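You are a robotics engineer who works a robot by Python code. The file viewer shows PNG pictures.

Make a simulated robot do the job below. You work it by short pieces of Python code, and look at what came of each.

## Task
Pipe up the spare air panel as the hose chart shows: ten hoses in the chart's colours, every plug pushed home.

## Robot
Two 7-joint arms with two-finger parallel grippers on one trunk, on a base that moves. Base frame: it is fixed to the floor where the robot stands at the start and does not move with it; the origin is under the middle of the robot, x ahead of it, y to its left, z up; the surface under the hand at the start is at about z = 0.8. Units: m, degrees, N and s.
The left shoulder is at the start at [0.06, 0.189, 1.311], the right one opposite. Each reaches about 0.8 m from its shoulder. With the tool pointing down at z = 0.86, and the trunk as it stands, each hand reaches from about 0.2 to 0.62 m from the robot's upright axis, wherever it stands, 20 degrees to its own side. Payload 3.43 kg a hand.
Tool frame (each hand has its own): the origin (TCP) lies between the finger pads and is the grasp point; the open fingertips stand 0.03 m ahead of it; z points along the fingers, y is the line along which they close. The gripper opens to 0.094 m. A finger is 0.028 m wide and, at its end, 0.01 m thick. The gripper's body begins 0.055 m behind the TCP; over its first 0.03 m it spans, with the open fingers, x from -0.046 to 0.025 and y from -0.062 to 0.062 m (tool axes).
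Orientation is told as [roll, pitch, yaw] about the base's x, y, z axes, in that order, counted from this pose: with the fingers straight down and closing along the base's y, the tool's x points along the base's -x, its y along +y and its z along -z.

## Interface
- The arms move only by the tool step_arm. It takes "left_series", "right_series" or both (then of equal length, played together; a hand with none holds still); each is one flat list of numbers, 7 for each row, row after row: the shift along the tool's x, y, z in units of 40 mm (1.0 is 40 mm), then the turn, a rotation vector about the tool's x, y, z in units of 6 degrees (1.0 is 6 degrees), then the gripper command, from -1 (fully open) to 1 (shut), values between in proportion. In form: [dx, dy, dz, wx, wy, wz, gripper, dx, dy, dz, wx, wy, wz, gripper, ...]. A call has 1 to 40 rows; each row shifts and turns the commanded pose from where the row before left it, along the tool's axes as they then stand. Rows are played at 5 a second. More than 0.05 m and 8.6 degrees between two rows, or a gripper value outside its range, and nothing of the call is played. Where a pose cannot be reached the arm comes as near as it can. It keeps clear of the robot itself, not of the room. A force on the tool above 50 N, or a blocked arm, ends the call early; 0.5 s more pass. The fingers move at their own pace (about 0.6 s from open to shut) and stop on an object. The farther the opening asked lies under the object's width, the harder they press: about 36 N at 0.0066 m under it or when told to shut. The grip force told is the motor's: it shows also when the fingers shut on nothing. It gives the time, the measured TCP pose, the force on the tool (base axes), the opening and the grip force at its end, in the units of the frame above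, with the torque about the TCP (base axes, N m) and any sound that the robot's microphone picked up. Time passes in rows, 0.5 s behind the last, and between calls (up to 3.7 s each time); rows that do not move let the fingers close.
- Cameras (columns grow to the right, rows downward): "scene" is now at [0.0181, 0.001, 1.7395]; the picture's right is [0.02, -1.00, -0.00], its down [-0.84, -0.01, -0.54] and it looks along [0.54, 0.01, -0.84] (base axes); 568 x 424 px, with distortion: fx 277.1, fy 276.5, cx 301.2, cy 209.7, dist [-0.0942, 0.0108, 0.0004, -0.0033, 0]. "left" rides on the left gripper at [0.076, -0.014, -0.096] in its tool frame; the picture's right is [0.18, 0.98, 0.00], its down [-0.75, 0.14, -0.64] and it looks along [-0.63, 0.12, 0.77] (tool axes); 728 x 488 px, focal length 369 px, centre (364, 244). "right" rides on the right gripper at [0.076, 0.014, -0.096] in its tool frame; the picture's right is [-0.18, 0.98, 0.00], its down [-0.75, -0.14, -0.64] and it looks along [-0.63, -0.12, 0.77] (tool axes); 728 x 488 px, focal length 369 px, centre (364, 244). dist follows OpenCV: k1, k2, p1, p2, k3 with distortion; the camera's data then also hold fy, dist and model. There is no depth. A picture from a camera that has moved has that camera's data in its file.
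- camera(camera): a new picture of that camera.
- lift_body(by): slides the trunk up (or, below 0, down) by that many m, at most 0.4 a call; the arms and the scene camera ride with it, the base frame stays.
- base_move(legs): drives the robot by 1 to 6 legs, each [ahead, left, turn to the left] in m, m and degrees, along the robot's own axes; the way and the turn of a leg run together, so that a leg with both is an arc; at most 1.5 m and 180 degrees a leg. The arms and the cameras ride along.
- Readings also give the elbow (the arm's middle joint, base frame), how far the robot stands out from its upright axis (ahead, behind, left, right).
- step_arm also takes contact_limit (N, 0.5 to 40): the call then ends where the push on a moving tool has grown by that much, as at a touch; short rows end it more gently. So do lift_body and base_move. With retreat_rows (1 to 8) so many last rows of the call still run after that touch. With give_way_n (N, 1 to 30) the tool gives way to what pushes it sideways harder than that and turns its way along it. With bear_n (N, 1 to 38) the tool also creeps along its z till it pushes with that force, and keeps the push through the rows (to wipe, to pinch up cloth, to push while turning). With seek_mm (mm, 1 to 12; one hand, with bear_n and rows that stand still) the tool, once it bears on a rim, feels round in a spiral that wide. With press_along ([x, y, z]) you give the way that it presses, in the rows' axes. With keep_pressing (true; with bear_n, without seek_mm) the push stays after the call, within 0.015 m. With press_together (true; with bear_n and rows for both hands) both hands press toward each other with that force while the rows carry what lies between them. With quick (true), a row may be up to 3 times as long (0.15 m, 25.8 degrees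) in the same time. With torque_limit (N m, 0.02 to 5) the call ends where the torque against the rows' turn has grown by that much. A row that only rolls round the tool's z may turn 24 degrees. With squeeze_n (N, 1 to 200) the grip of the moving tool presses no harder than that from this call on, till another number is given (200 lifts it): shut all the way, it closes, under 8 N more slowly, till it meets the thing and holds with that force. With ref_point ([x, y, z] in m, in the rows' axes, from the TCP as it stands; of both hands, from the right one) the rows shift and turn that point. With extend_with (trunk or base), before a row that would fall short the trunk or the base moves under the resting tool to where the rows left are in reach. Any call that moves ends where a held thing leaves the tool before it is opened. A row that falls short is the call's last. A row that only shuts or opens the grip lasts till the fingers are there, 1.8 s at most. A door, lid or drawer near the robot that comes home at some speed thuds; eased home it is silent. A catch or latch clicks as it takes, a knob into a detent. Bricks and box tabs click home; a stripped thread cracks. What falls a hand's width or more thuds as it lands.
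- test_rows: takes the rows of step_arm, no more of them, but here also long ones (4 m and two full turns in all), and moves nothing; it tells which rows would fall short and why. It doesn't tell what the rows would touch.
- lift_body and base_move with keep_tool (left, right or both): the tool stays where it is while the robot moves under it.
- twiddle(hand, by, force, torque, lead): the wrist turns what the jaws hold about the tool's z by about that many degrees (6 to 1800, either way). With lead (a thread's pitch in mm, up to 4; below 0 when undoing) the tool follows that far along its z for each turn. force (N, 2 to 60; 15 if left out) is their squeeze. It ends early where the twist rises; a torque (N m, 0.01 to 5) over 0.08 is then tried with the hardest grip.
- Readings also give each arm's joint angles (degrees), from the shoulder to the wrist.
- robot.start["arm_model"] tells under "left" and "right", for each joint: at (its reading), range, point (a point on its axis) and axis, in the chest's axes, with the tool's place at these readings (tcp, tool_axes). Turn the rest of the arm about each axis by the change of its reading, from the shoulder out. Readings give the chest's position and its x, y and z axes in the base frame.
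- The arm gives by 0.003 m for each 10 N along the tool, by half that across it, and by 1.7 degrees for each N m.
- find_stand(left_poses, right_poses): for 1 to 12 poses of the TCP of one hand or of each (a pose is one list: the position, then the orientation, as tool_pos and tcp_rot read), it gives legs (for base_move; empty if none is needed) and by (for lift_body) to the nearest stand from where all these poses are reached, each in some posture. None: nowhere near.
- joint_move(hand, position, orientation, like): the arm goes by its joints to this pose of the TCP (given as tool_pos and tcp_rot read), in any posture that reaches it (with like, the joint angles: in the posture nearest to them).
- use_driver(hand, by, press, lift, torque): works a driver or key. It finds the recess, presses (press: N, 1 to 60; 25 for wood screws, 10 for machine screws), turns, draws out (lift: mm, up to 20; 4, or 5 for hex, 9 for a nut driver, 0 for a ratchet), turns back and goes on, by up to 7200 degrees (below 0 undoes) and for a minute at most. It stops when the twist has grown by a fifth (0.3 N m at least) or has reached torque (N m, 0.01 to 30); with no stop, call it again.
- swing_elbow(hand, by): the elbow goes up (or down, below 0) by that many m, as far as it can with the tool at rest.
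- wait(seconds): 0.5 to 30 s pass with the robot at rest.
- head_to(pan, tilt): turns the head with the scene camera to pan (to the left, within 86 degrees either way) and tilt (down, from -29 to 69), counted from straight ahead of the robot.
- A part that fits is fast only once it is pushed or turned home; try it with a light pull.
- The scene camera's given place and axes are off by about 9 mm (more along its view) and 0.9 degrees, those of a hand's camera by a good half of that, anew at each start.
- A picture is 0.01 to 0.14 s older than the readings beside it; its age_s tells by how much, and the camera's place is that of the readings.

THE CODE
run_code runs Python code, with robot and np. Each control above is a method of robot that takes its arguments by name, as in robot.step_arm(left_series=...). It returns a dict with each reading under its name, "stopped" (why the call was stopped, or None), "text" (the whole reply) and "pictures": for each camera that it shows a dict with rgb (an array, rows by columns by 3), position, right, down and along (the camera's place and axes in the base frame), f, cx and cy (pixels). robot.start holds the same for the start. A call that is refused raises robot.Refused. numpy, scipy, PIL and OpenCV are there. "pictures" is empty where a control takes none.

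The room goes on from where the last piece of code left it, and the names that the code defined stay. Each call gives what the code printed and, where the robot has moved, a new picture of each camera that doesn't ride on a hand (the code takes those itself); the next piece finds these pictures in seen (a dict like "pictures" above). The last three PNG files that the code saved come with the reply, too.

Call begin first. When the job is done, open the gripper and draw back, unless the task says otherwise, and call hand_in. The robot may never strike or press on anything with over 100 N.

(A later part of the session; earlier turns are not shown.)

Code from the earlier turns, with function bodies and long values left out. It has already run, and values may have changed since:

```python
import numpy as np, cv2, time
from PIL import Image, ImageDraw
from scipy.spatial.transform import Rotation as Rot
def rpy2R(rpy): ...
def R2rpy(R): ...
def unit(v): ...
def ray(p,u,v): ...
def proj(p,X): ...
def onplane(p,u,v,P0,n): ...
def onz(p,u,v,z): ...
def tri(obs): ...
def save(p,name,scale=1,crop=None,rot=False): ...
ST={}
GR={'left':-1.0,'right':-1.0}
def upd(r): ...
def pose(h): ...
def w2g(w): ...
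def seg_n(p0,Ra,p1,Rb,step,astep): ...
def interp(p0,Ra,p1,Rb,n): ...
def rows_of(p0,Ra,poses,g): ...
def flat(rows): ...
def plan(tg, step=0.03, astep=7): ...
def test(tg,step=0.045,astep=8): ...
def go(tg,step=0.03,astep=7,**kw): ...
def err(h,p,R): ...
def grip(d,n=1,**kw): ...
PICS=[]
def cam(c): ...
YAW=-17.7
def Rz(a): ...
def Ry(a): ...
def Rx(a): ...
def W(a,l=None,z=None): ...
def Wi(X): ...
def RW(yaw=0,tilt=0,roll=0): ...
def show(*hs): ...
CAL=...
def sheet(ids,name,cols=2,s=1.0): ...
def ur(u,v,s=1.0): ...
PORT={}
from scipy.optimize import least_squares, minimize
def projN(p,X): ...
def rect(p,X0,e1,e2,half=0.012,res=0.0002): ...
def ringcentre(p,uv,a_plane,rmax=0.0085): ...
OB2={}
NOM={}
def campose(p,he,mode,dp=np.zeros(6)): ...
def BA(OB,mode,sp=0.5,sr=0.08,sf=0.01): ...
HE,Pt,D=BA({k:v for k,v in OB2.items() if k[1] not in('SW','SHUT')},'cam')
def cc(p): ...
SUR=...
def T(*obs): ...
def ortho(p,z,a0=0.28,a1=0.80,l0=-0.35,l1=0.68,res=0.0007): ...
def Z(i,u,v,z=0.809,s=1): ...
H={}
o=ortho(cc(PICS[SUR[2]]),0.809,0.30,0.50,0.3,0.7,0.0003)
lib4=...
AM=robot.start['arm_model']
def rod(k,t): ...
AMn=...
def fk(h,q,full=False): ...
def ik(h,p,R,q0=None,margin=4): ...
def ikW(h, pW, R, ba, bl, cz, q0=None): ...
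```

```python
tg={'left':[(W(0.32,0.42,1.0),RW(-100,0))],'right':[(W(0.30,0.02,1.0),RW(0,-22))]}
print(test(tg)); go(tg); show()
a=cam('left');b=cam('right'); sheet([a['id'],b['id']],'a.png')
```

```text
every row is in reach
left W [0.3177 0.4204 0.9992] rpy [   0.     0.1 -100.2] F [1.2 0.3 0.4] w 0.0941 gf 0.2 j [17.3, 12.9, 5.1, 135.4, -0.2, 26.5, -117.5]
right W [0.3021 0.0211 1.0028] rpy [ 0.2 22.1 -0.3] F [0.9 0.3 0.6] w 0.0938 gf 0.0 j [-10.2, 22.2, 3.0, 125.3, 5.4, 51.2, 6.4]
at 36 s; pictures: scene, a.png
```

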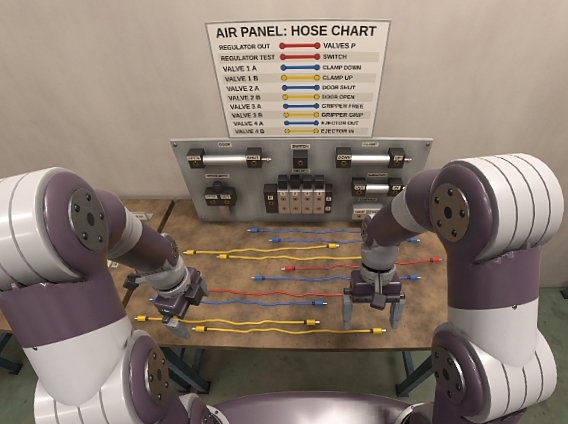

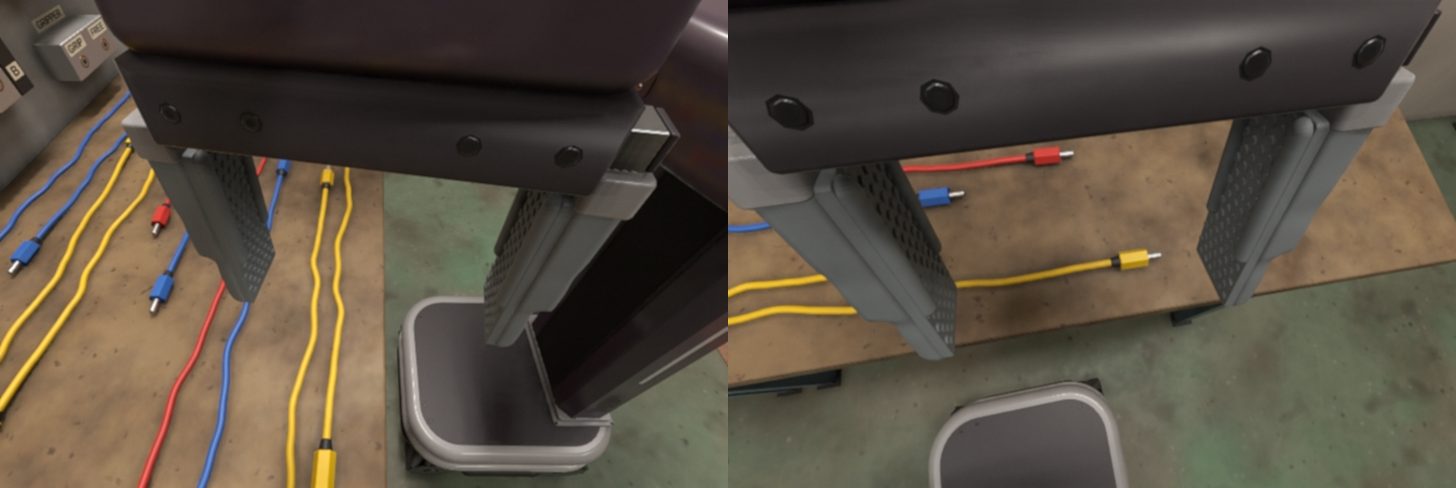

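```python
go({'left':[(W(0.34,0.42,1.0),RW(0,10))],'right':[(W(0.34,-0.02,1.0),RW(0,10))]})
r=upd(robot.base_move(legs=[[0.10,0,0]])); print(r['stopped'],ST['robot x, y, heading'],Wi(ST['chest position']))
r=upd(robot.lift_body(by=0.025)); show()
a,b=H[4][1],H[4][2]
tg={'left':[(W(a+[0,-0.016,0.12]),RW(90,30))],'right':[(W(b+[0,0.016,0.12]),RW(-90,30))]}
print(test(tg)); go(tg); show()
a1=cam('left');b1=cam('right')
tg={'left':[(W(a+[0,-0.016,0.065]),RW(90,30))],'right':[(W(b+[0,0.016,0.065]),RW(-90,30))]}
print(test(tg)); go(tg); show()
a2=cam('left');b2=cam('right'); sheet([a1['id'],b1['id'],a2['id'],b2['id']],'a.png'); print(a1['id'])
```

```text
None [0.1384, 0.1158, -17.6] [0.1029 0.1498 1.131 ]
left W [0.4392 0.4207 1.0252] rpy [ -0.2 -10.2   0.3] F [ 0.1 -1.3 -0.1] w 0.0941 gf 0.1 j [18.3, 10.3, 5.5, 137.7, 11.2, 17.2, -28.6]
right W [ 0.4396 -0.0184  1.0264] rpy [ -0.3 -10.    0.1] F [ 0.9 -0.  -0.2] w 0.0938 gf 0.1 j [-4.5, 7.4, 7.4, 139.5, -3.8, 15.8, 8.2]
every row is in reach
left W [0.603  0.4314 0.9271] rpy [ -0.  -29.9  89.9] F [0.1 0.4 0.2] w 0.0941 gf 0.1 j [-1.5, 36.0, 34.3, 73.4, -43.8, 46.2, 125.0]
right W [ 0.5923 -0.0334  0.9292] rpy [ -0.2 -30.1 -89.7] F [-0.4  0.8 -0.2] w 0.0938 gf 0.0 j [-13.8, 39.1, 27.7, 78.1, -39.3, 50.2, 133.3]
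every row is in reach
left W [0.6005 0.4365 0.877 ] rpy [  0.2 -30.   89.9] F [0.2 0.2 0.1] w 0.0941 gf 0.0 j [-0.9, 42.0, 36.9, 69.6, -47.5, 42.6, 129.7]
right W [ 0.592  -0.0315  0.8718] rpy [  0.2 -29.7 -90.4] F [ 0.6 -1.1  0.3] w 0.0938 gf 0.1 j [-14.0, 46.5, 29.9, 73.3, -41.7, 46.2, 138.1]
19
at 47 s; pictures: scene, a.png
```

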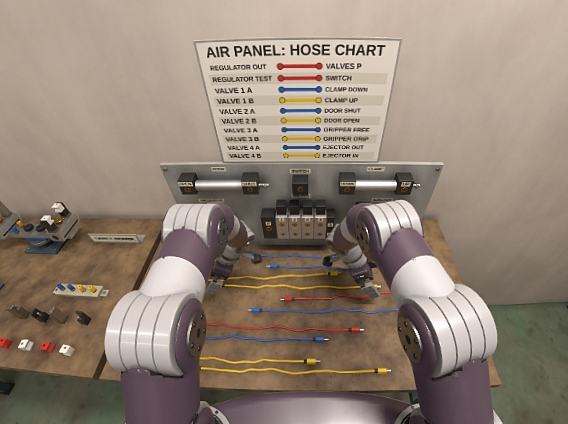

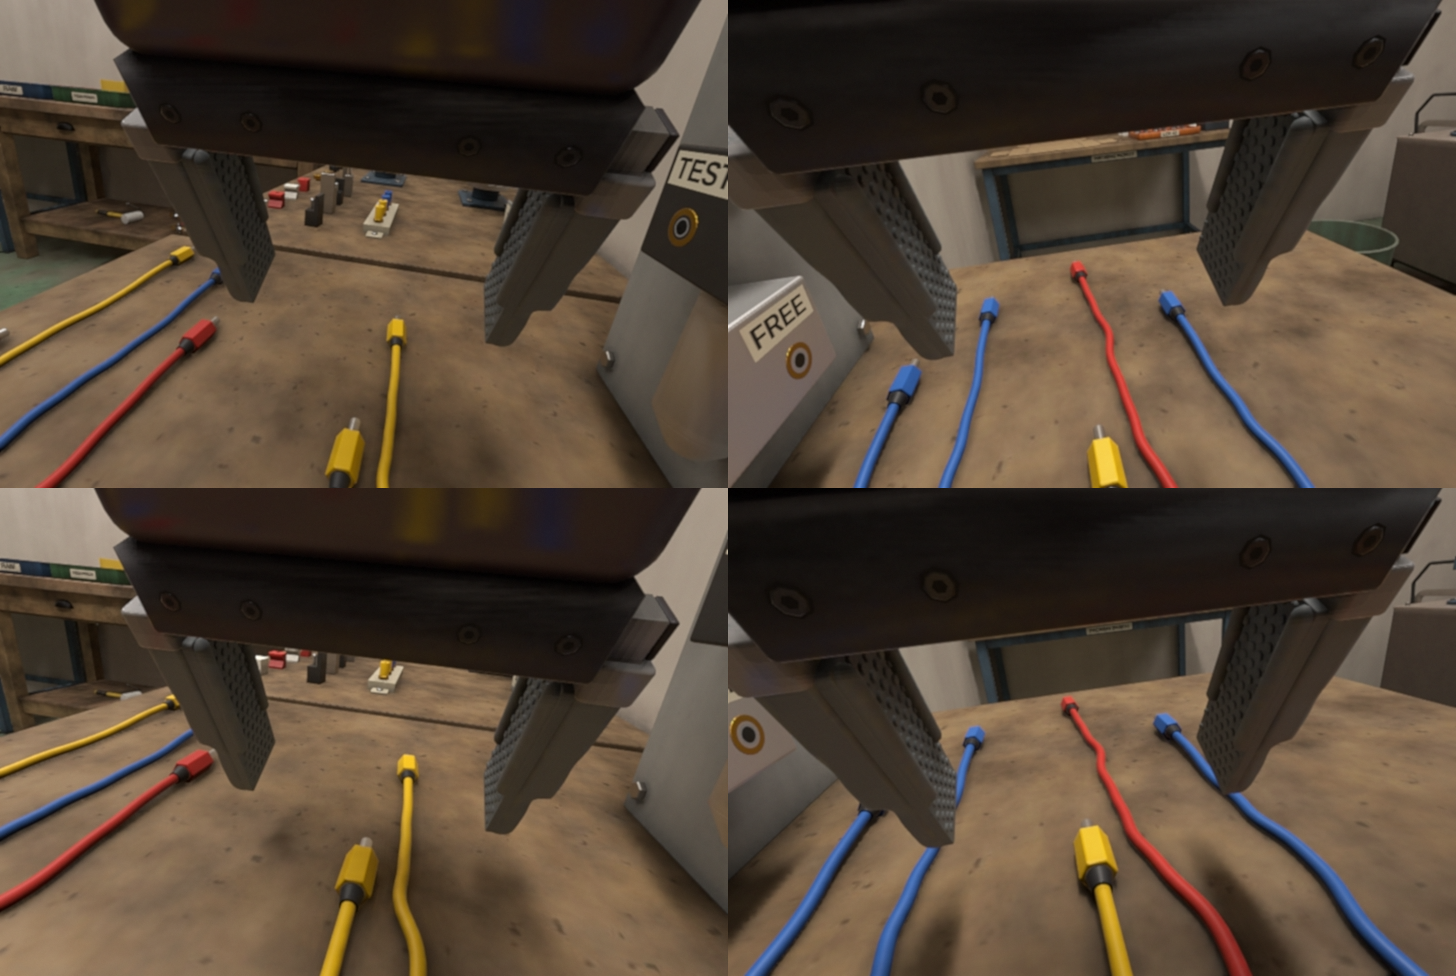

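```python
def rd(h):
    p=cam(h); C=Rot.from_matrix(np.array([p['right'],p['down'],p['along']]).T).as_matrix(); t,Rm=NOM[h]; R=C@Rm.T
    a,b=fk(h,ST[h+'_joint angles']); Cx=Rot.from_matrix(np.array(ST['chest axes']).T).as_matrix()
    return Wi(pose(h)[0])*1000,Wi(p['position']-R@t)*1000,Wi(np.array(ST['chest position'])+Cx@a)*1000,p
def rel(d,n=1,**kw):
    return upd(robot.step_arm(**{h+'_series':[*map(float,pose(h)[1].T@W(d[h])/0.04/n),0,0,0,GR[h]]*n for h in d},**kw))
np.set_printoptions(precision=1)
def pr():
    x=rd('left');y=rd('right'); print(*x[:3],'|',*y[:3], x[3]['id'])
pr()
for i in range(2): upd(robot.wait(seconds=1)); pr()
for d in ([0,0,.01],[0,0,.01],[0,0,-.01],[.005,0,0],[-.005,0,0],[0,0.002,0],[0,-0.002,0],[0,0,0],[0,0,0]):
    rel({'left':d,'right':d}); print(np.array(d)*1000,end=' '); pr()
np.set_printoptions(precision=4)
```

```text
[600.5 436.5 877. ] [601.8 436.6 876.9] [600.8 434.9 878. ] | [592.  -31.5 871.8] [591.9 -30.7 871.9] [593.2 -32.  872.5] 23
[600.7 436.5 877. ] [602.1 436.6 876.9] [600.8 435.  877.9] | [592.3 -31.5 871.9] [592.2 -30.8 872. ] [592.5 -32.2 872.1] 25
[600.6 436.5 877. ] [602.  436.5 876.9] [600.7 434.9 878. ] | [592.3 -31.5 872. ] [592.2 -30.8 872.1] [592.5 -32.2 872.2] 27
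[ 0.  0. 10.] [600.2 435.3 886.8] [602.  434.8 886.4] [600.8 434.1 888. ] | [592.1 -30.9 881.8] [592.2 -31.1 880.9] [591.4 -32.9 881.6] 29
[ 0.  0. 10.] [599.3 435.6 897.2] [601.8 435.2 897. ] [600.4 433.3 897.2] | [591.9 -33.  891.5] [593.3 -31.5 891.2] [592.7 -33.4 892.6] 31
[  0.   0. -10.] [600.2 434.2 887.3] [599.8 434.4 887.5] [599.5 433.4 887.2] | [591.7 -32.2 881. ] [591.8 -31.5 880.9] [591.4 -33.9 882.3] 33
[5. 0. 0.] [605.4 435.1 885.7] [605.7 434.7 885.6] [605.  433.4 886.7] | [596.7 -31.9 884.8] [597.1 -32.3 884.5] [597.1 -33.4 884.9] 35
[-5.  0.  0.] [600.5 434.3 886. ] [600.6 434.8 886.2] [599.7 433.4 887. ] | [592.6 -31.4 884.7] [591.9 -29.8 882.2] [591.7 -32.9 885. ] 37
[0. 2. 0.] [598.3 435.9 885. ] [599.1 434.6 883.8] [599.  434.3 885.8] | [592.  -29.8 883.2] [593.1 -29.3 883. ] [591.8 -31.5 884. ] 39
[ 0. -2.  0.] [598.8 434.4 883.8] [599.7 435.3 884.1] [598.6 433.4 885. ] | [591.3 -31.6 883.3] [592.3 -30.6 884.6] [591.2 -32.3 883.8] 41
[0 0 0] [598.8 434.4 883.8] [599.7 435.3 884. ] [598.6 433.4 885. ] | [591.3 -31.6 883.3] [592.3 -30.6 884.6] [591.2 -32.3 883.8] 43
[0 0 0] [598.8 434.4 883.8] [599.7 435.3 884. ] [598.6 433.4 885. ] | [591.3 -31.6 883.3] [592.3 -30.7 884.7] [591.9 -32.2 884.3] 45
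at 54 s; pictures: scene
```

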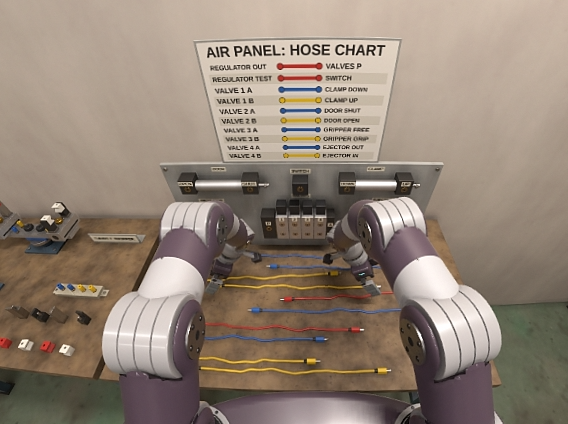

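```python
def crop(i,u,v,hw,hh,s):
    im=Image.fromarray(PICS[i]['rgb']).rotate(180).crop((u-hw,v-hh,u+hw,v+hh)); return im.resize((int(2*hw*s),int(2*hh*s)),Image.BICUBIC)
def mont(ims,name,cols=3):
    w=max(i.width for i in ims);h=max(i.height for i in ims); sh=Image.new('RGB',(w*cols,h*((len(ims)+cols-1)//cols)))
    for k,im in enumerate(ims): sh.paste(im,((k%cols)*w,(k//cols)*h))
    sh.save(name)
mont([crop(21,356,385,50,50,5),crop(22,366,372,50,50,5),crop(19,345,440,50,50,5),crop(14,222,427,50,50,5),crop(19,680,228,50,50,5),crop(17,322,450,50,50,5)],'a.png')
```

```text
at 54 s; pictures: a.png
```

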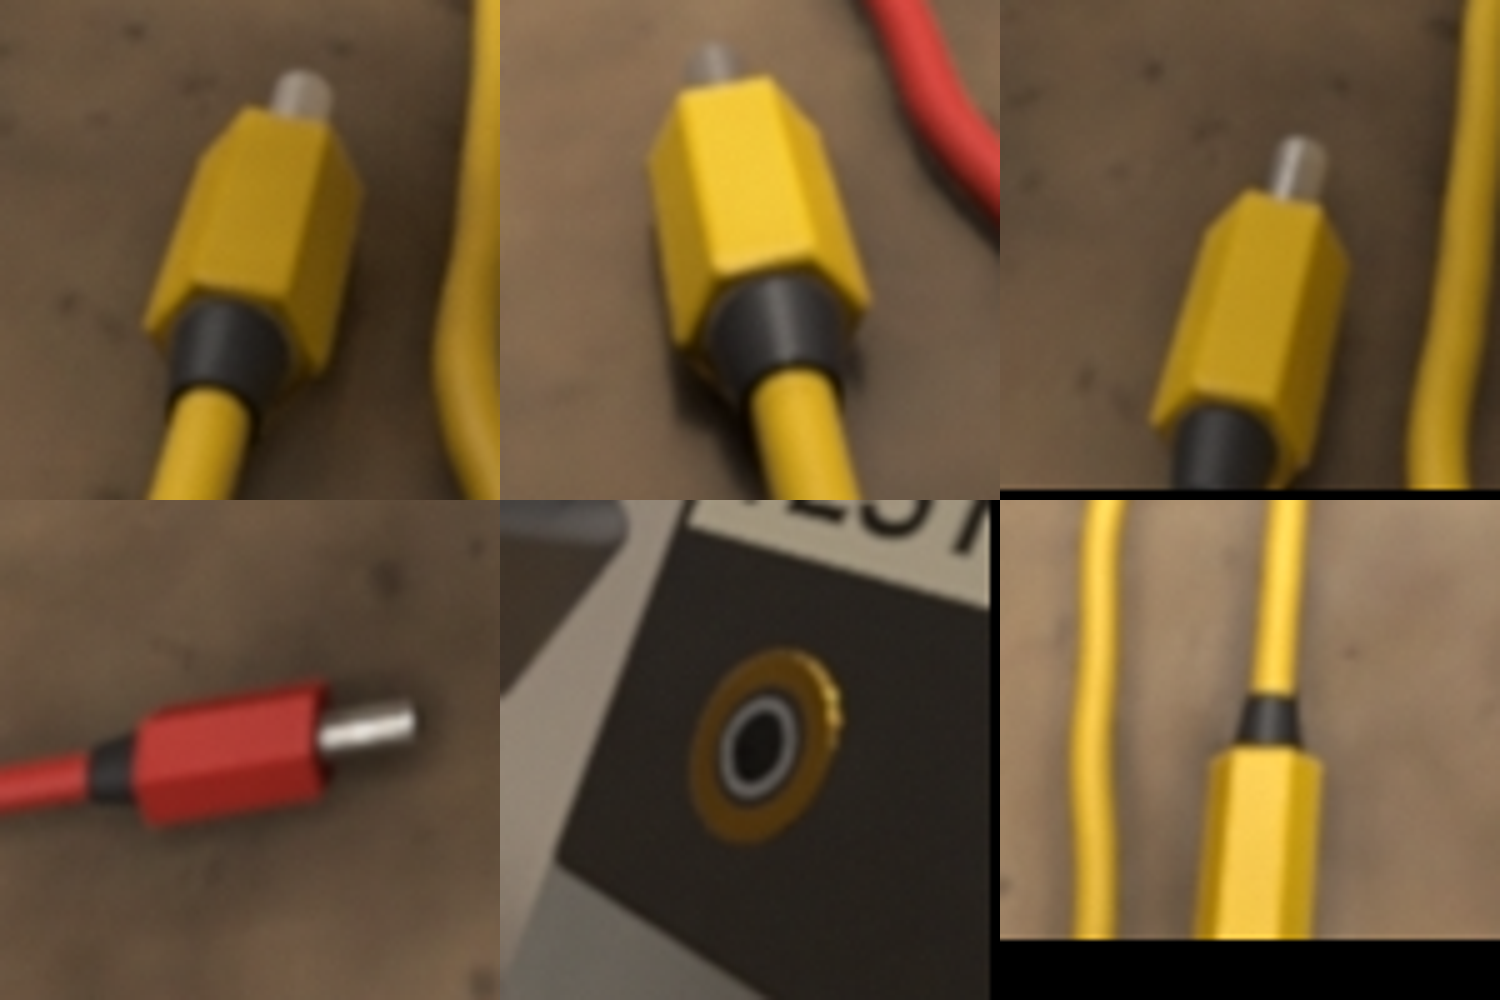

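```python
def cpx(o,u,v,s=5): return ur(o[0]+(u+0.5)/s-0.5,o[1]+(v+0.5)/s-0.5)
# vertex id: (front=1/rear=-1, angle from left about axis: 0 left-mid,60 top-left,120 top-right,180 right-mid)
V={21:((306,335),{(1,60):(250,108),(1,120):(325,120),(1,0):(200,160),(1,180):(365,190),(-1,60):(190,283),(-1,120):(285,298),(-1,0):(146,325),(-1,180):(325,375)}),
   22:((316,322),{(1,60):(182,93),(1,120):(270,77),(1,0):(150,163),(1,180):(320,130),(-1,60):(218,275),(-1,120):(312,255),(-1,0):(178,343),(-1,180):(372,302)}),
   19:((295,390),{(1,60):(250,190),(1,120):(320,203),(1,0):(207,235),(1,180):(352,262),(-1,60):(197,390),(-1,120):(277,403),(-1,0):(150,420),(-1,180):(308,465)})}
def vert(c,yaw,Rr,L,f,ang): return W(c)+Rz(YAW+yaw)@np.array([f*L/2,Rr*np.cos(np.radians(ang)),Rr*np.sin(np.radians(ang))])
def f(x):
    out=[]
    for i,(o,d) in V.items():
        c=cc(PICS[i]); k=0 if i!=22 else 1
        for (ff,an),(u,v) in d.items():
            out+=list(projN(c,vert([x[2*k],x[2*k+1],x[4]],x[5+k],x[7],x[8],ff,an))-cpx(o,u,v))
    return np.array(out)
r=least_squares(f,[0.6,0.45,0.593,-0.048,0.809,90,-90,0.008,0.025],x_scale=[1e-3]*5+[1,1,1e-3,1e-3]); print(r.x,np.sqrt(np.mean(r.fun**2)))
# side view for stem
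o=ortho(cc(PICS[16]),0.809,0.325,0.365,-0.07,0.01,0.0001); save(o,'a.png')
```

```text
[  0.5964   0.447    0.5968  -0.0557   0.808   89.3849 -91.3036   0.0079   0.0238] 0.6977892139220649
at 54 s; pictures: a.png
```

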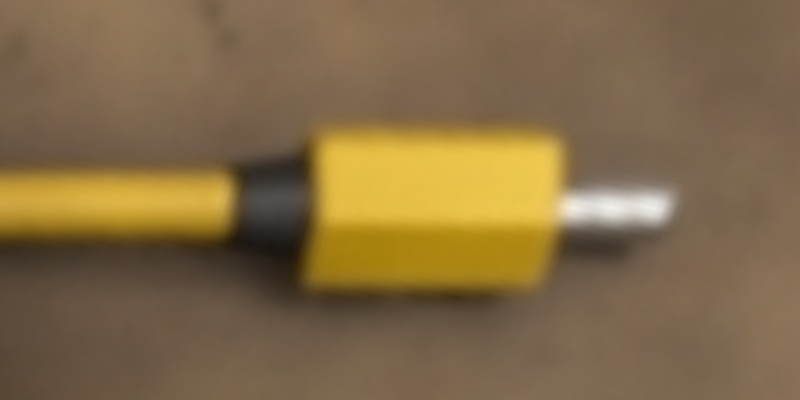

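```python
def toolcam(h,he=None):
    he=HE[h] if he is None else he
    t,Rm=NOM[h]; C=Rm@Rot.from_rotvec(np.radians(he[3:6])).as_matrix(); o=t+Rm@he[:3]/1000
    return dict(position=o,right=C[:,0],down=C[:,1],along=C[:,2],f=368.7,cx=363.5,cy=243.5)
def cropm(i,u,v,hw,hh,s,pts=(),lines=(),gain=1.0):
    a=PICS[i]['rgb']
    if gain!=1: a=np.clip(255*(a/255.)**(1/gain),0,255).astype(np.uint8)
    u=int(round(u));v=int(round(v))
    im=Image.fromarray(a).rotate(180).crop((u-hw,v-hh,u+hw,v+hh)).resize((int(2*hw*s),int(2*hh*s)),Image.BICUBIC); d=ImageDraw.Draw(im)
    tr=lambda q:((727-q[0]-(u-hw)+0.5)*s-0.5,(487-q[1]-(v-hh)+0.5)*s-0.5)
    for q in pts:
        x,y=tr(q); d.line([x-5,y,x+5,y],fill=(0,255,0)); d.line([x,y-5,x,y+5],fill=(0,255,0))
    for L in lines: d.line([tr(q) for q in L],fill=(0,255,255))
    return im
ims=[]
for i,h in ((13,'left'),(14,'right')):
    c=toolcam(h); print(h,c['position'])
    for sy in (1,-1):
        P=np.array([[0.014,sy*PICS[i]['w']/2,0.03],[-0.014,sy*PICS[i]['w']/2,0.03]]); q=projN(c,P); m=np.round(np.array([727,487])-q.mean(0)); print(m-50,np.array([727,487])-q)
        ims.append(cropm(i,m[0],m[1],50,50,7,q,gain=1.5))
mont(ims,'a.png',2)
```

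```text
left [ 0.0846 -0.0085 -0.1049]
[226. 234.] [[264.8621 310.0416]
 [286.4372 258.5431]]
[444. 270.] [[495.6905 350.089 ]
 [492.9884 290.4048]]
right [ 0.0694  0.0156 -0.0881]
[194. 275.] [[243.6211 360.2575]
 [244.8833 289.8988]]
[444. 232.] [[509.2908 311.4005]
 [479.2339 251.6694]]
at 54 s; pictures: a.png
```

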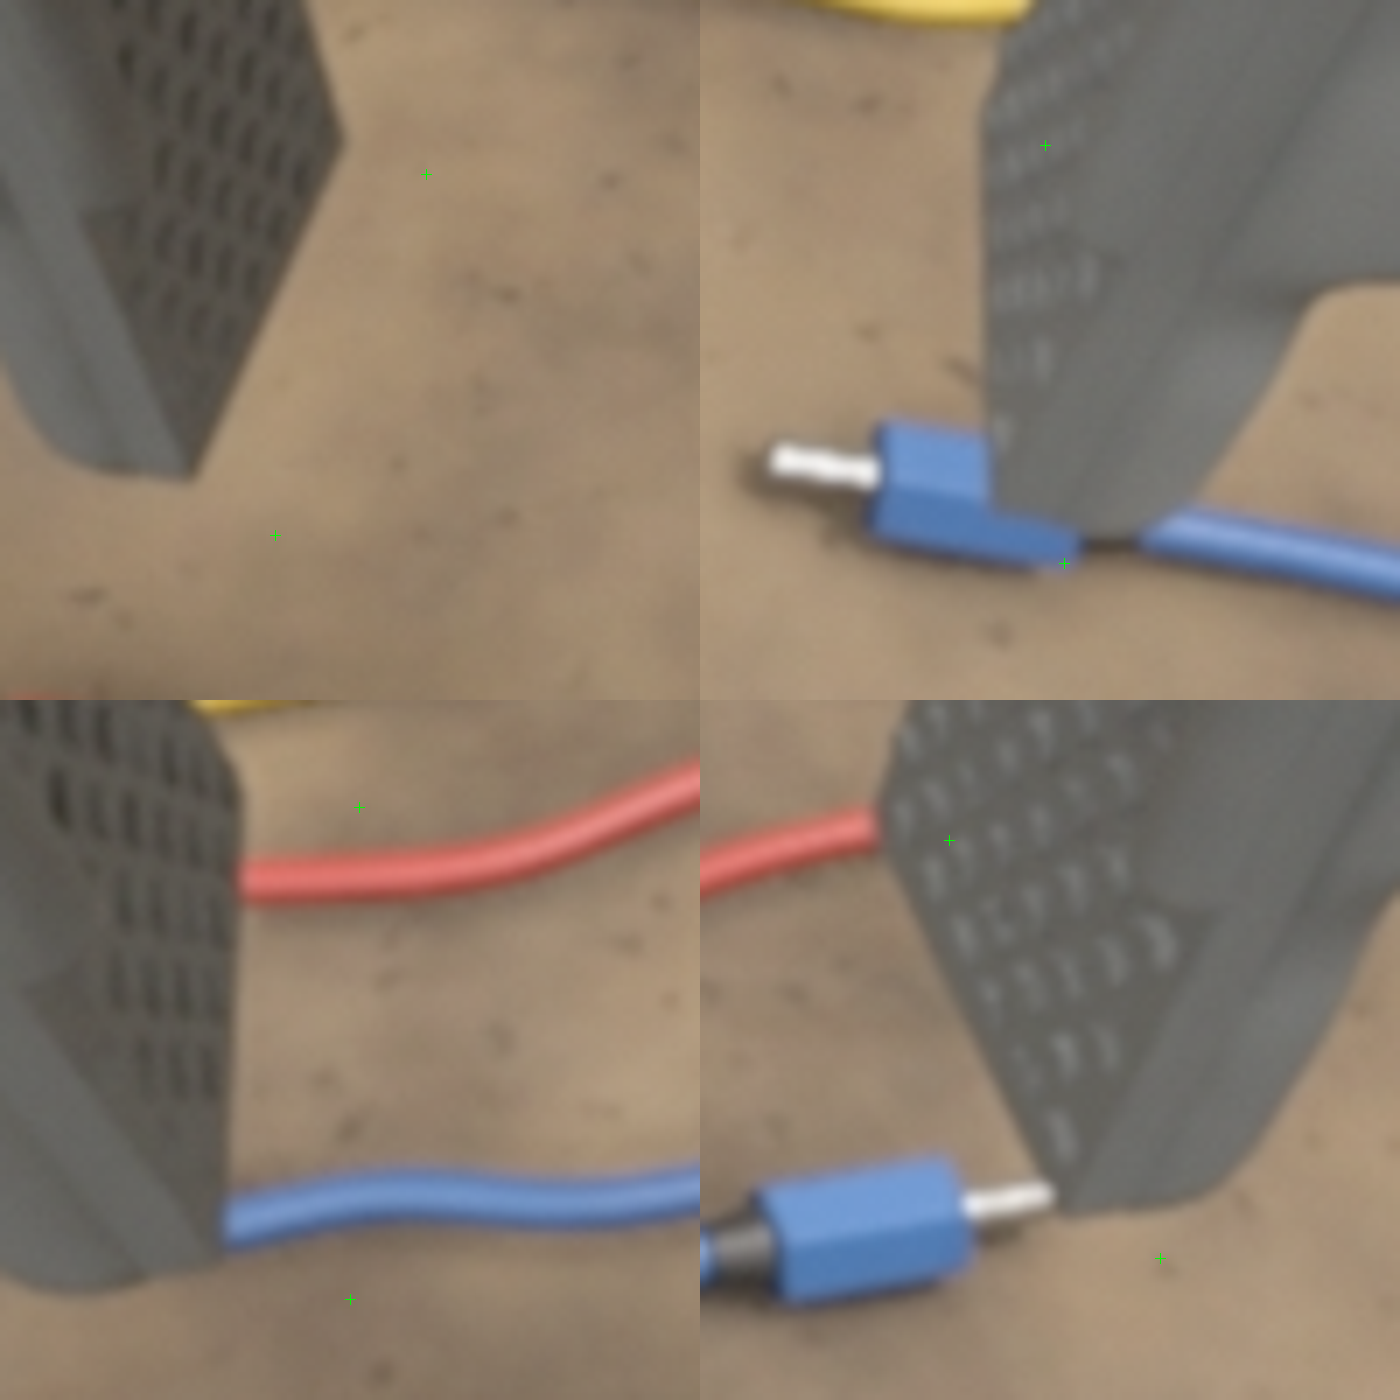

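```python
FT={'left':[((1,1),cpx((226,234),193,482,7)),((-1,1),cpx((226,234),347,143,7)),((1,-1),cpx((444,270),293,513,7)),((-1,-1),cpx((444,270),280,112,7))],
    'right':[((1,1),cpx((194,275),222,562,7)),((-1,1),cpx((194,275),245,85,7)),((1,-1),cpx((444,232),362,518,7)),((-1,-1),cpx((444,232),178,122,7))]}
OB3={k:v for k,v in OB2.items() if k[1] not in('SW','SHUT')}
for i,k,(u,v) in [(19,'TEST',(682,228)),(20,'FREE',(799-728,360)),(22,'GRIP',(748-728,734-488)),(17,'GRIP',(85,62)),(17,'FREE',(105,46))]:
    q,X,c,x=ringcentre(cc(PICS[i]),ur(u,v),Wi(PORT[k])[0]); print(i,k,c,x,projN(cc(PICS[i]),PORT[k])-q); 
    if c<0.3: OB3[(i,k)]=q
def BA2(OB,sp=0.6,sr=0.08):
    ids=sorted({i for i,_ in OB}); nm=sorted({k for _,k in OB})
    def unpack(x):
        he={'left':np.r_[x[:6],0],'right':np.r_[x[6:12],0]}; g=x[12:16]; P=x[16:16+3*len(nm)].reshape(-1,3)/1000; D=x[16+3*len(nm):].reshape(-1,6); return he,g,P,D
    by={i:[(nm.index(k),OB[(ii,k)]) for (ii,k) in OB if ii==i] for i in ids}
    def f(x):
        he,g,P,D=unpack(x); out=[]
        for j,i in enumerate(ids):
            c=campose(PICS[i],he[PICS[i]['cam']],'avg',D[j])
            out.append((projN(c,P[[a for a,_ in by[i]]])-np.array([b for _,b in by[i]])).ravel()/0.15)
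        out.append((D/np.array([sp]*3+[sr]*3)).ravel())
        for h in he: out.append(he[h][:6]/np.array([6,6,6,.7,.7,.7]))
        out.append(g/np.array([0.5,0.5,0.7,0.3]))
        for h in he:
            c=toolcam(h,he[h]); out.append(np.concatenate([projN(c,np.array([g[0]+sx*(14+g[1]),sy*(47+g[3]),30+g[2]])/1000)-q for (sx,sy),q in FT[h]])/0.5)
        return np.concatenate(out)
    x0=np.concatenate([np.zeros(16),np.array([PORT[k] for k in nm]).ravel()*1000,np.zeros(6*len(ids))])
    r=least_squares(f,x0); he,g,P,D=unpack(r.x); sd=np.sqrt(np.diag(np.linalg.inv(r.jac.T@r.jac)))
    print('cost',r.cost,'D rms',np.sqrt((D**2).mean(0)),'g',g,'ft',(r.fun[-16:]*0.5).round(1)); print(he,sd[:16].round(2))
    return he,dict(zip(nm,P)),dict(zip(ids,D))
# nominal mount: mean over all pictures so far
for h in ('left','right'):
    ps=[p for p in PICS if p['cam']==h]
    NOM[h]=(np.mean([p['tR'].T@(p['position']-p['tp']) for p in ps],0),Rot.from_matrix([p['tR'].T@np.array([p['right'],p['down'],p['along']]).T for p in ps]).mean().as_matrix()); print(NOM[h][0])
def toolpose(p):
    if 'avg' not in p:
        t,Rm=NOM[p['cam']]; R1=Rot.from_matrix(np.array([p['right'],p['down'],p['along']]).T).as_matrix()@Rm.T
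        R=Rot.from_matrix([R1,p['tR']]).mean().as_matrix(); p['avg']=(0.5*(p['position']-R@t+p['tp']),R)
    return p['avg']
def campose(p,he,mode='avg',dp=np.zeros(6)):
    t,Rm=NOM[p['cam']]; tp,R=toolpose(p); C=R@Rm; o=tp+R@t
    o=o+C@he[:3]/1000+dp[:3]/1000; C=Rot.from_rotvec(np.radians(dp[3:])).as_matrix()@C@Rot.from_rotvec(np.radians(he[3:6])).as_matrix()
    return dict(position=o,right=C[:,0],down=C[:,1],along=C[:,2],f=p['f'],cx=p['cx']-0.5,cy=p['cy']-0.5,rgb=p['rgb'])
HE,Pt,D=BA2(OB3); PORT.update(Pt)
for k in Pt: print(k,Wi(Pt[k]))
for i in D: print(i,D[i].round(2))
```

```text
19 TEST 0.05263683199882507 [-0.8074 -0.2256] [-11.6734   1.4825]
20 FREE 0.06541191041469574 [0.2725 0.1041] [ 1.7867 -6.8584]
22 GRIP 0.04517343267798424 [0.0132 0.0749] [186.7526 -95.58  ]
17 GRIP 0.18889735639095306 [ 0.0933 -0.9606] [ 1.8402 -3.1893]
17 FREE 0.19012351334095 [ 1.8314 -1.8692] [ 1.6267 -2.9846]
[ 0.0762 -0.015  -0.0971]
[ 0.076   0.015  -0.0966]
cost 1082.8929091209347 D rms [5.1923 2.5006 1.4787 0.1342 0.0885 0.3082] g [ 1.9836  0.1385 -2.9582  2.5644] ft [ 1.4 -0.8  1.4  0.5 -1.1  0.2 -0.5  0.1 -2.1  0.7 -1.5 -0.4  0.6  0.3  2.1 -0.1]
{'left': array([  6.7303,  -3.0521, -19.2465,  -1.2678,  -0.8833,  -0.2061,   0.    ]), 'right': array([-1.5555, -2.0137, -0.0848, -0.4257, -0.454 ,  0.5927,  0.    ])} [0.25 0.61 0.44 0.09 0.07 0.05 0.24 0.59 0.43 0.1  0.08 0.05 0.44 0.1  0.64 0.18]
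A1 [0.7238 0.2318 0.9601]
A2 [0.7224 0.1919 0.9604]
A3 [0.721  0.1521 0.9607]
A4 [0.7197 0.1124 0.961 ]
B1 [0.7243 0.2316 0.9152]
B2 [0.7228 0.1917 0.9156]
B3 [0.7214 0.1519 0.916 ]
B4 [0.7201 0.1121 0.9162]
DOWN [0.7161 0.0433 1.1056]
EIN [ 0.7117 -0.1352  0.9924]
EOUT [ 0.7151 -0.0164  0.9917]
FREE [ 0.7141 -0.0913  0.8801]
GRIP [ 0.7156 -0.0319  0.8799]
OPEN [0.7315 0.4932 1.1034]
P [0.7255 0.2746 0.9399]
ROUT [0.7309 0.4268 0.9436]
TEST [0.7328 0.4771 0.943 ]
UP [ 0.7119 -0.115   1.1057]
0 [-0.06  0.29  0.02  0.02  0.    0.04]
1 [-0.2  -0.13  0.93 -0.07 -0.07 -0.03]
3 [ 0.26  0.25 -0.95  0.    0.07 -0.  ]
4 [-0.17  1.02  0.16  0.12  0.04  0.09]
5 [ 0.04 -0.36 -0.83 -0.09 -0.   -0.1 ]
6 [ 0.45 -1.51 -0.09  0.05 -0.04 -0.07]
7 [ 0.45 -1.88  0.06 -0.17  0.02 -0.06]
8 [-0.44 -0.47  0.8   0.   -0.03 -0.07]
9 [ 0.01 -3.23 -0.58  0.09 -0.07 -0.13]
10 [-2.11  0.    1.36  0.08  0.01 -0.03]
11 [-1.01 -0.44  0.58 -0.04  0.03  0.02]
12 [-1.53  2.46  0.36  0.18  0.16  0.05]
17 [-1.   -0.55  0.32 -0.07  0.04 -0.22]
19 [-1.78  2.18 -0.34  0.01  0.04  0.19]
20 [-10.48  -4.66   2.8   -0.31   0.26  -0.72]
22 [17.57  7.02 -4.6   0.28 -0.1   0.93]
at 54 s; pictures: none, as the robot has not moved
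```

```python
OB3[(22,'FREE')]=OB3.pop((22,'GRIP'))
HE,Pt,D=BA2(OB3); PORT.update(Pt)
for k in Pt: print(k,Wi(Pt[k]))
for i in D: print(i,D[i].round(2))
r=least_squares(f,[0.6,0.45,0.593,-0.048,0.809,90,-90,0.008,0.025],x_scale=[1e-3]*5+[1,1,1e-3,1e-3]); print(r.x,np.sqrt(np.mean(r.fun**2)))
print(Z(SUR[0],354,245,0.807),Z(SUR[1],1033-728,259,0.807))
print('red R body',T((SUR[1],947-728,427),(SUR[3],1062-728,739-488)))
print('red L body',T((SUR[0],239,345),(SUR[2],299,721-488)))
```

```text
cost 30.411669621515845 D rms [0.3414 0.2609 0.2558 0.0267 0.0204 0.0366] g [ 0.6037 -0.438  -0.6635  0.8323] ft [ 0.  -0.1  0.   0.4  0.3  0.2 -0.1 -0.2 -0.2  0.3 -0.3 -0.4 -0.4 -0.3  0.7  0.2]
{'left': array([  3.6035,  -2.5693, -12.1573,  -0.7426,   0.0789,  -0.2353,   0.    ]), 'right': array([-3.4633, -1.9358,  9.0852,  0.1134,  0.346 ,  0.5846,  0.    ])} [0.24 0.6  0.45 0.09 0.07 0.05 0.23 0.59 0.43 0.11 0.08 0.05 0.44 0.09 0.64 0.18]
A1 [0.7305 0.2359 0.9545]
A2 [0.7301 0.1958 0.9545]
A3 [0.7296 0.1558 0.9545]
A4 [0.729  0.1158 0.9546]
B1 [0.7306 0.2358 0.9095]
B2 [0.7301 0.1958 0.9095]
B3 [0.7296 0.1557 0.9095]
B4 [0.729  0.1157 0.9095]
DOWN [0.728  0.0459 1.0997]
EIN [ 0.7255 -0.1343  0.9849]
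EOUT [ 0.727  -0.0142  0.9848]
FREE [ 0.7262 -0.0894  0.8717]
GRIP [ 0.7271 -0.0294  0.8717]
OPEN [0.7338 0.4959 1.0995]
P [0.7312 0.2788 0.9345]
ROUT [0.7332 0.4308 0.9395]
TEST [0.7338 0.4808 0.9394]
UP [ 0.7257 -0.1142  1.0998]
0 [ 0.01 -0.02  0.   -0.   -0.   -0.  ]
1 [ 0.05 -0.2   0.56 -0.03 -0.06 -0.03]
3 [-0.    0.16 -0.1   0.01  0.   -0.04]
4 [ 0.2   0.54  0.4  -0.03  0.    0.07]
5 [-0.54 -0.06 -0.34 -0.02  0.02 -0.01]
6 [ 0.22  0.3   0.    0.02 -0.01  0.  ]
7 [-0.51 -0.24  0.22 -0.05  0.02 -0.02]
8 [-0.5   0.26  0.27  0.05 -0.01 -0.02]
9 [ 0.71 -0.54 -0.21  0.01 -0.02 -0.05]
10 [-0.05 -0.11 -0.07  0.01  0.01  0.01]
11 [-0.32 -0.1   0.12  0.03 -0.04  0.08]
12 [-0.04  0.08 -0.09  0.03  0.01 -0.02]
17 [ 0.15  0.1  -0.17  0.04  0.    0.05]
19 [ 0.21 -0.34 -0.28 -0.02  0.01 -0.03]
20 [-0.13 -0.08  0.07 -0.01  0.   -0.01]
22 [ 0.52  0.26 -0.38  0.03  0.    0.04]
[  0.6003   0.4436   0.5921  -0.0517   0.8083  89.4007 -91.3059   0.0078   0.0235] 0.7106494966264129
[0.6006 0.4457 0.807 ] [ 0.5926 -0.052   0.807 ]
red R body (array([0.4541, 0.0209, 0.8055]), array([0.4, 0.4]))
red L body (array([0.4699, 0.5184, 0.8102]), array([0.2, 0.2]))
at 54 s; pictures: none, as the robot has not moved
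```

```python
Hb={k:(c,W(a+[0,-0.004,0]),W(b+[0,-0.004,0])) for k,(c,a,b) in H.items()}
YAW=-18.46
PORT['SHUT']=onplane(cc(PICS[0]),*OB2[(0,'SHUT')],PORT['OPEN'],W(1,0,0)); PORT['SW']=onplane(cc(PICS[0]),*OB2[(0,'SW')],PORT['OPEN'],W(1,0,0))
for k in PORT: print(k,Wi(PORT[k]))
lib5=r'''
from scipy.spatial import ConvexHull
from scipy import ndimage as ndi
from scipy.optimize import least_squares, minimize
PR=0.00808; PL=0.024; ZP=0.8075
CW={'yellow':[.5,.5,-1],'red':[1,-.5,-.5],'blue':[-.6,-.4,1]}
def circ(x,r,n=24):
    t=np.arange(n)*2*np.pi/n; return np.stack([np.full(n,x),r*np.cos(t),r*np.sin(t)],1)
BODY=np.vstack([circ(PL/2,PR,6),circ(-PL/2,PR,6)])
COLL=np.vstack([circ(-PL/2,0.0055),circ(-PL/2-0.008,0.0037)])
HOSE=np.vstack([circ(-PL/2-0.008,0.0033),circ(-PL/2-0.03,0.006)])
STEM=np.vstack([circ(PL/2,0.003),circ(PL/2+0.012,0.003)])
def hull(q):
    h=ConvexHull(q); return h
def inside(h,q,m=0): return (q@h.equations[:,:2].T+h.equations[:,2]).max(1)<m
def sil(c,pos,Rp,occ=()):
    pj=lambda P:projN(c,pos+P@Rp.T)
    hb,hc,hh=hull(pj(BODY)),hull(pj(COLL)),hull(pj(HOSE)); P=[];N=[]
    for M,h,sg in ((BODY,hb,1),(COLL,hc,-1)):
        v=h.vertices
        for a,b in zip(v,np.roll(v,-1)):
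            d=h.points[b]-h.points[a]; L=np.linalg.norm(d); n=max(1,int(L/1.5)); t=(np.arange(n)+.5)/n
            if sg==1: t=t[(t*L>1.2)&((1-t)*L>1.2)]
            if len(t)==0: continue
            X=M[a]+t[:,None]*(M[b]-M[a]); q=pj(X); ok=~inside(hh,q,1.5)
            ok&=(~inside(hc,q,2.0)) if sg==1 else inside(hb,q,-2.0)
            for o in occ: ok&=~inside(o,q,0.0)
            ok&=(q[:,0]>5)&(q[:,0]<722)&(q[:,1]>5)&(q[:,1]<482)
            P+=list(X[ok]); N+=[sg*np.array([d[1],-d[0]])/L]*int(ok.sum())
    return np.array(P),np.array(N)
def colsig(rgb,col): return ndi.gaussian_filter(rgb.astype(np.float32)@np.array(CW[col],np.float32),0.6)
def fitplug(cs,col,fn,x0,sd,occs=None,rng=(12,8,5,3,2.5,2.5)):
    sig=[colsig(c['rgb'],col) for c in cs]; x=np.array(x0,float); x0=x.copy(); sd=np.array(sd,float)
    for R_ in rng:
        T=[]
        for j,c in enumerate(cs):
            pos,Rp=fn(x); P,N=sil(c,pos,Rp,occs[j] if occs else ())
            if len(P)==0: continue
            q=projN(c,pos+P@Rp.T); s=np.arange(-R_-0.5,R_+0.51,0.25); Q=q[:,None]+s[None,:,None]*N[:,None]
            v=ndi.map_coordinates(sig[j],[Q[...,1],Q[...,0]],order=3 if R_<3 else 1,prefilter=False,mode='nearest'); g=v[:,:-4]-v[:,4:]; s=s[2:-2]
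            k=(g*np.exp(-0.5*(s/R_/1.3)**2)).argmax(1); gm=g[np.arange(len(k)),k]; ok=(gm>max(3,0.25*np.percentile(gm,80)))&(k>0)&(k<len(s)-1)
            T.append((c,P[ok],N[ok],(q+s[k][:,None]*N)[ok],len(P)))
        def f(x):
            pos,Rp=fn(x); r=np.concatenate([((projN(c,pos+P@Rp.T)-q)*N).sum(1) for c,P,N,q,_ in T]); k=max(0.4,R_/4)
            return np.concatenate([np.sign(r)*np.sqrt(k*k*np.log1p((r/k)**2))/1.0,(x-x0)/sd])
        r=least_squares(f,x,x_scale=sd); x=r.x
    pos,Rp=fn(x); res=np.concatenate([((projN(c,pos+P@Rp.T)-q)*N).sum(1) for c,P,N,q,_ in T])
    return x,dict(med=round(float(np.median(abs(res))),2),n=len(res),tot=sum(t[4] for t in T),sd=np.sqrt(np.diag(np.linalg.inv(r.jac.T@r.jac))))
def wire(c,pos,Rp):
    pj=lambda P:projN(c,pos+P@Rp.T); L=[]
    for M in (BODY,COLL,STEM):
        h=hull(pj(M)); L.append(h.points[np.r_[h.vertices,h.vertices[0]]])
    return L
def seekcol(c,col,pos,Rp,R_=30):
    # coarse image shift of the plug body by a box search on the colour signal
    s=colsig(c['rgb'],col); q=projN(c,pos+BODY@Rp.T); h=hull(q); m=np.round(q.mean(0)).astype(int); n=60
    yy,xx=np.mgrid[-n:n+1,-n:n+1]; pts=np.stack([xx.ravel()+m[0],yy.ravel()+m[1]],1)
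    a=inside(h,pts).reshape(xx.shape); b=inside(h,pts,6).reshape(xx.shape)&~a; K=(a/a.sum()-0.8*b/b.sum()).astype(np.float32)
    r=cv2.filter2D(s,-1,K); y0,x0=max(0,m[1]-R_),max(0,m[0]-R_); sub=r[y0:m[1]+R_+1,x0:m[0]+R_+1]; k=np.unravel_index(sub.argmax(),sub.shape)
    return np.array([k[1]+x0,k[0]+y0])-m
def tablefit(p,col,pos,yaw,R_=30,z=None):
    z=ZP if z is None else z
    c=cc(p); pos=np.array([pos[0],pos[1],z]); Rp=Rz(YAW+yaw)
    d=seekcol(c,col,pos,Rp,R_); q=projN(c,pos)+d; pos=onz(c,q[0],q[1],z); w=Wi(pos)
    fn=lambda x:(W(x[0]/1000,x[1]/1000,z),Rz(YAW+x[2])@Rx(x[3]))
    x,info=fitplug([c],col,fn,[w[0]*1000,w[1]*1000,yaw,0],[5,5,15,5])
    pos,Rp=fn(x); q=np.array([727,487])-projN(c,pos)
    return pos,x[2],info,cropm(p['id'],q[0],q[1],60,60,4,lines=wire(c,pos,Rp))
'''
open('lib5.py','w').write(lib5); exec(lib5)
ims=[]
for i in (19,21,43,20,22,44):
    h=PICS[i]['cam']; pos,yaw,info,im=tablefit(PICS[i],'yellow',Hb[4][1 if h=='left' else 2],90 if h=='left' else -90); print(i,Wi(pos),round(yaw,1),info); ims.append(im)
mont(ims,'a.png')
```

```text
A1 [0.7273 0.2455 0.9545]
A2 [0.7274 0.2055 0.9545]
A3 [0.7274 0.1655 0.9545]
A4 [0.7274 0.1254 0.9546]
B1 [0.7275 0.2455 0.9095]
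B2 [0.7274 0.2054 0.9095]
B3 [0.7275 0.1654 0.9095]
B4 [0.7274 0.1254 0.9095]
DOWN [0.7273 0.0556 1.0997]
EIN [ 0.7272 -0.1247  0.9849]
EOUT [ 0.7271 -0.0046  0.9848]
FREE [ 0.7274 -0.0798  0.8717]
GRIP [ 0.7274 -0.0198  0.8717]
OPEN [0.7271 0.5055 1.0995]
P [0.7274 0.2885 0.9345]
ROUT [0.7274 0.4405 0.9395]
SHUT [0.7271 0.3258 1.0995]
SW [0.7271 0.1858 1.0995]
TEST [0.7274 0.4905 0.9394]
UP [ 0.7271 -0.1046  1.0998]
19 [0.5943 0.4521 0.8075] 90.3 {'med': 0.21, 'n': 85, 'tot': 88, 'sd': array([0.0716, 0.1978, 0.5444, 2.1154])}
21 [0.5939 0.453  0.8075] 90.1 {'med': 0.24, 'n': 94, 'tot': 108, 'sd': array([0.0672, 0.1826, 0.4725, 1.9952])}
43 [0.5944 0.4519 0.8075] 90.0 {'med': 0.22, 'n': 93, 'tot': 105, 'sd': array([0.0668, 0.1712, 0.47  , 1.965 ])}
20 [ 0.5934 -0.0437  0.8075] -90.1 {'med': 0.22, 'n': 65, 'tot': 65, 'sd': array([0.09  , 0.194 , 0.8439, 2.3585])}
22 [ 0.5926 -0.0455  0.8075] -90.5 {'med': 0.25, 'n': 94, 'tot': 112, 'sd': array([0.0665, 0.1953, 0.5016, 1.9222])}
44 [ 0.5934 -0.0446  0.8075] -90.2 {'med': 0.25, 'n': 95, 'tot': 112, 'sd': array([0.0665, 0.1795, 0.5078, 1.8289])}
at 54 s; pictures: a.png
```

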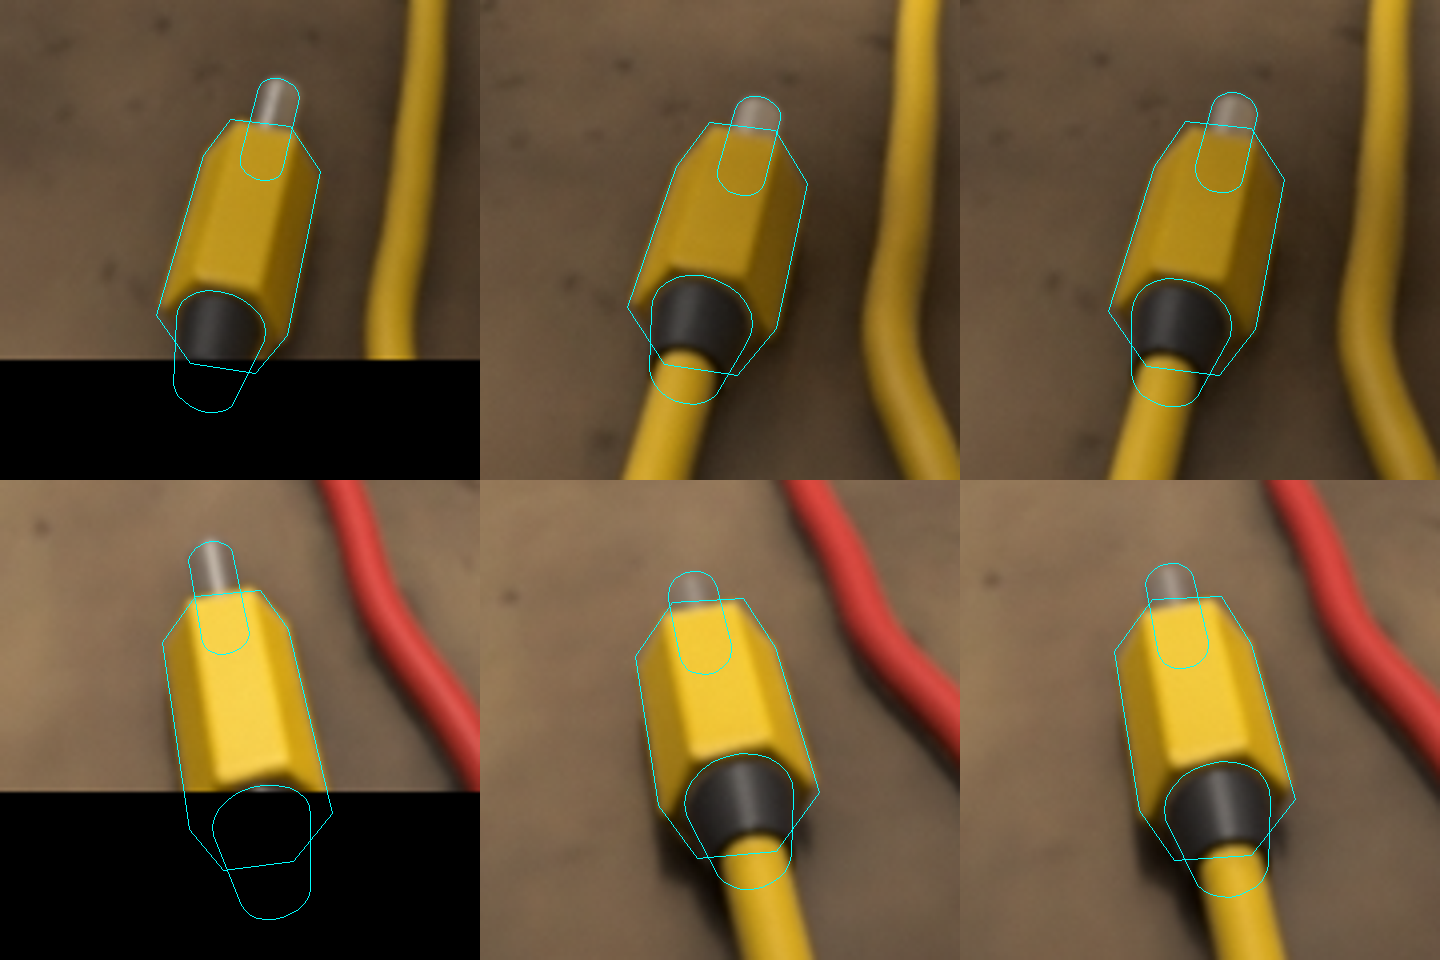

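```python
go({'left':[(W(0.58,0.43,0.95),RW(90,30)),(W(0.52,0.33,1.0),RW(0,30))],'right':[(W(0.58,-0.03,0.95),RW(-90,30)),(W(0.47,0.06,1.0),RW(0,30))]})
grip({'left':w2g(0.024),'right':w2g(0.024)}); show()
tg={'right':[(W(0.50,0.13,1.10),RW(75,30))]}; print(test(tg)); go(tg); show()
p1=cam('right'); pl=cam('left')
grip({'right':-1}); p1=cam('right')
sheet([p1['id'],pl['id']],'a.png')
```

```text
left W [0.5209 0.3287 1.0013] rpy [  0.1 -29.8   0.1] F [-0.7  0.1 -0.1] w 0.0238 gf 0.0 j [-3.8, -13.7, 59.2, 104.9, -97.1, 1.7, 99.7]
right W [0.4703 0.06   0.9996] rpy [ -0.3 -29.8   0.6] F [ 0.1 -0.5 -1. ] w 0.0238 gf 0.1 j [-24.0, -13.8, 52.9, 117.5, -108.2, 12.8, 130.1]
every row is in reach
left W [0.5214 0.3287 1.0011] rpy [  0.1 -29.8   0.1] F [-1.2  0.9 -0.4] w 0.0238 gf 0.0 j [-3.8, -15.6, 64.7, 101.3, -97.4, 1.8, 100.1]
right W [0.5024 0.1288 1.101 ] rpy [  0.  -30.   74.8] F [-0.6 -0.1  0.7] w 0.0238 gf 0.1 j [-11.0, -5.3, 37.9, 101.0, -136.5, -40.3, 84.8]
at 62 s; pictures: scene, a.png
```

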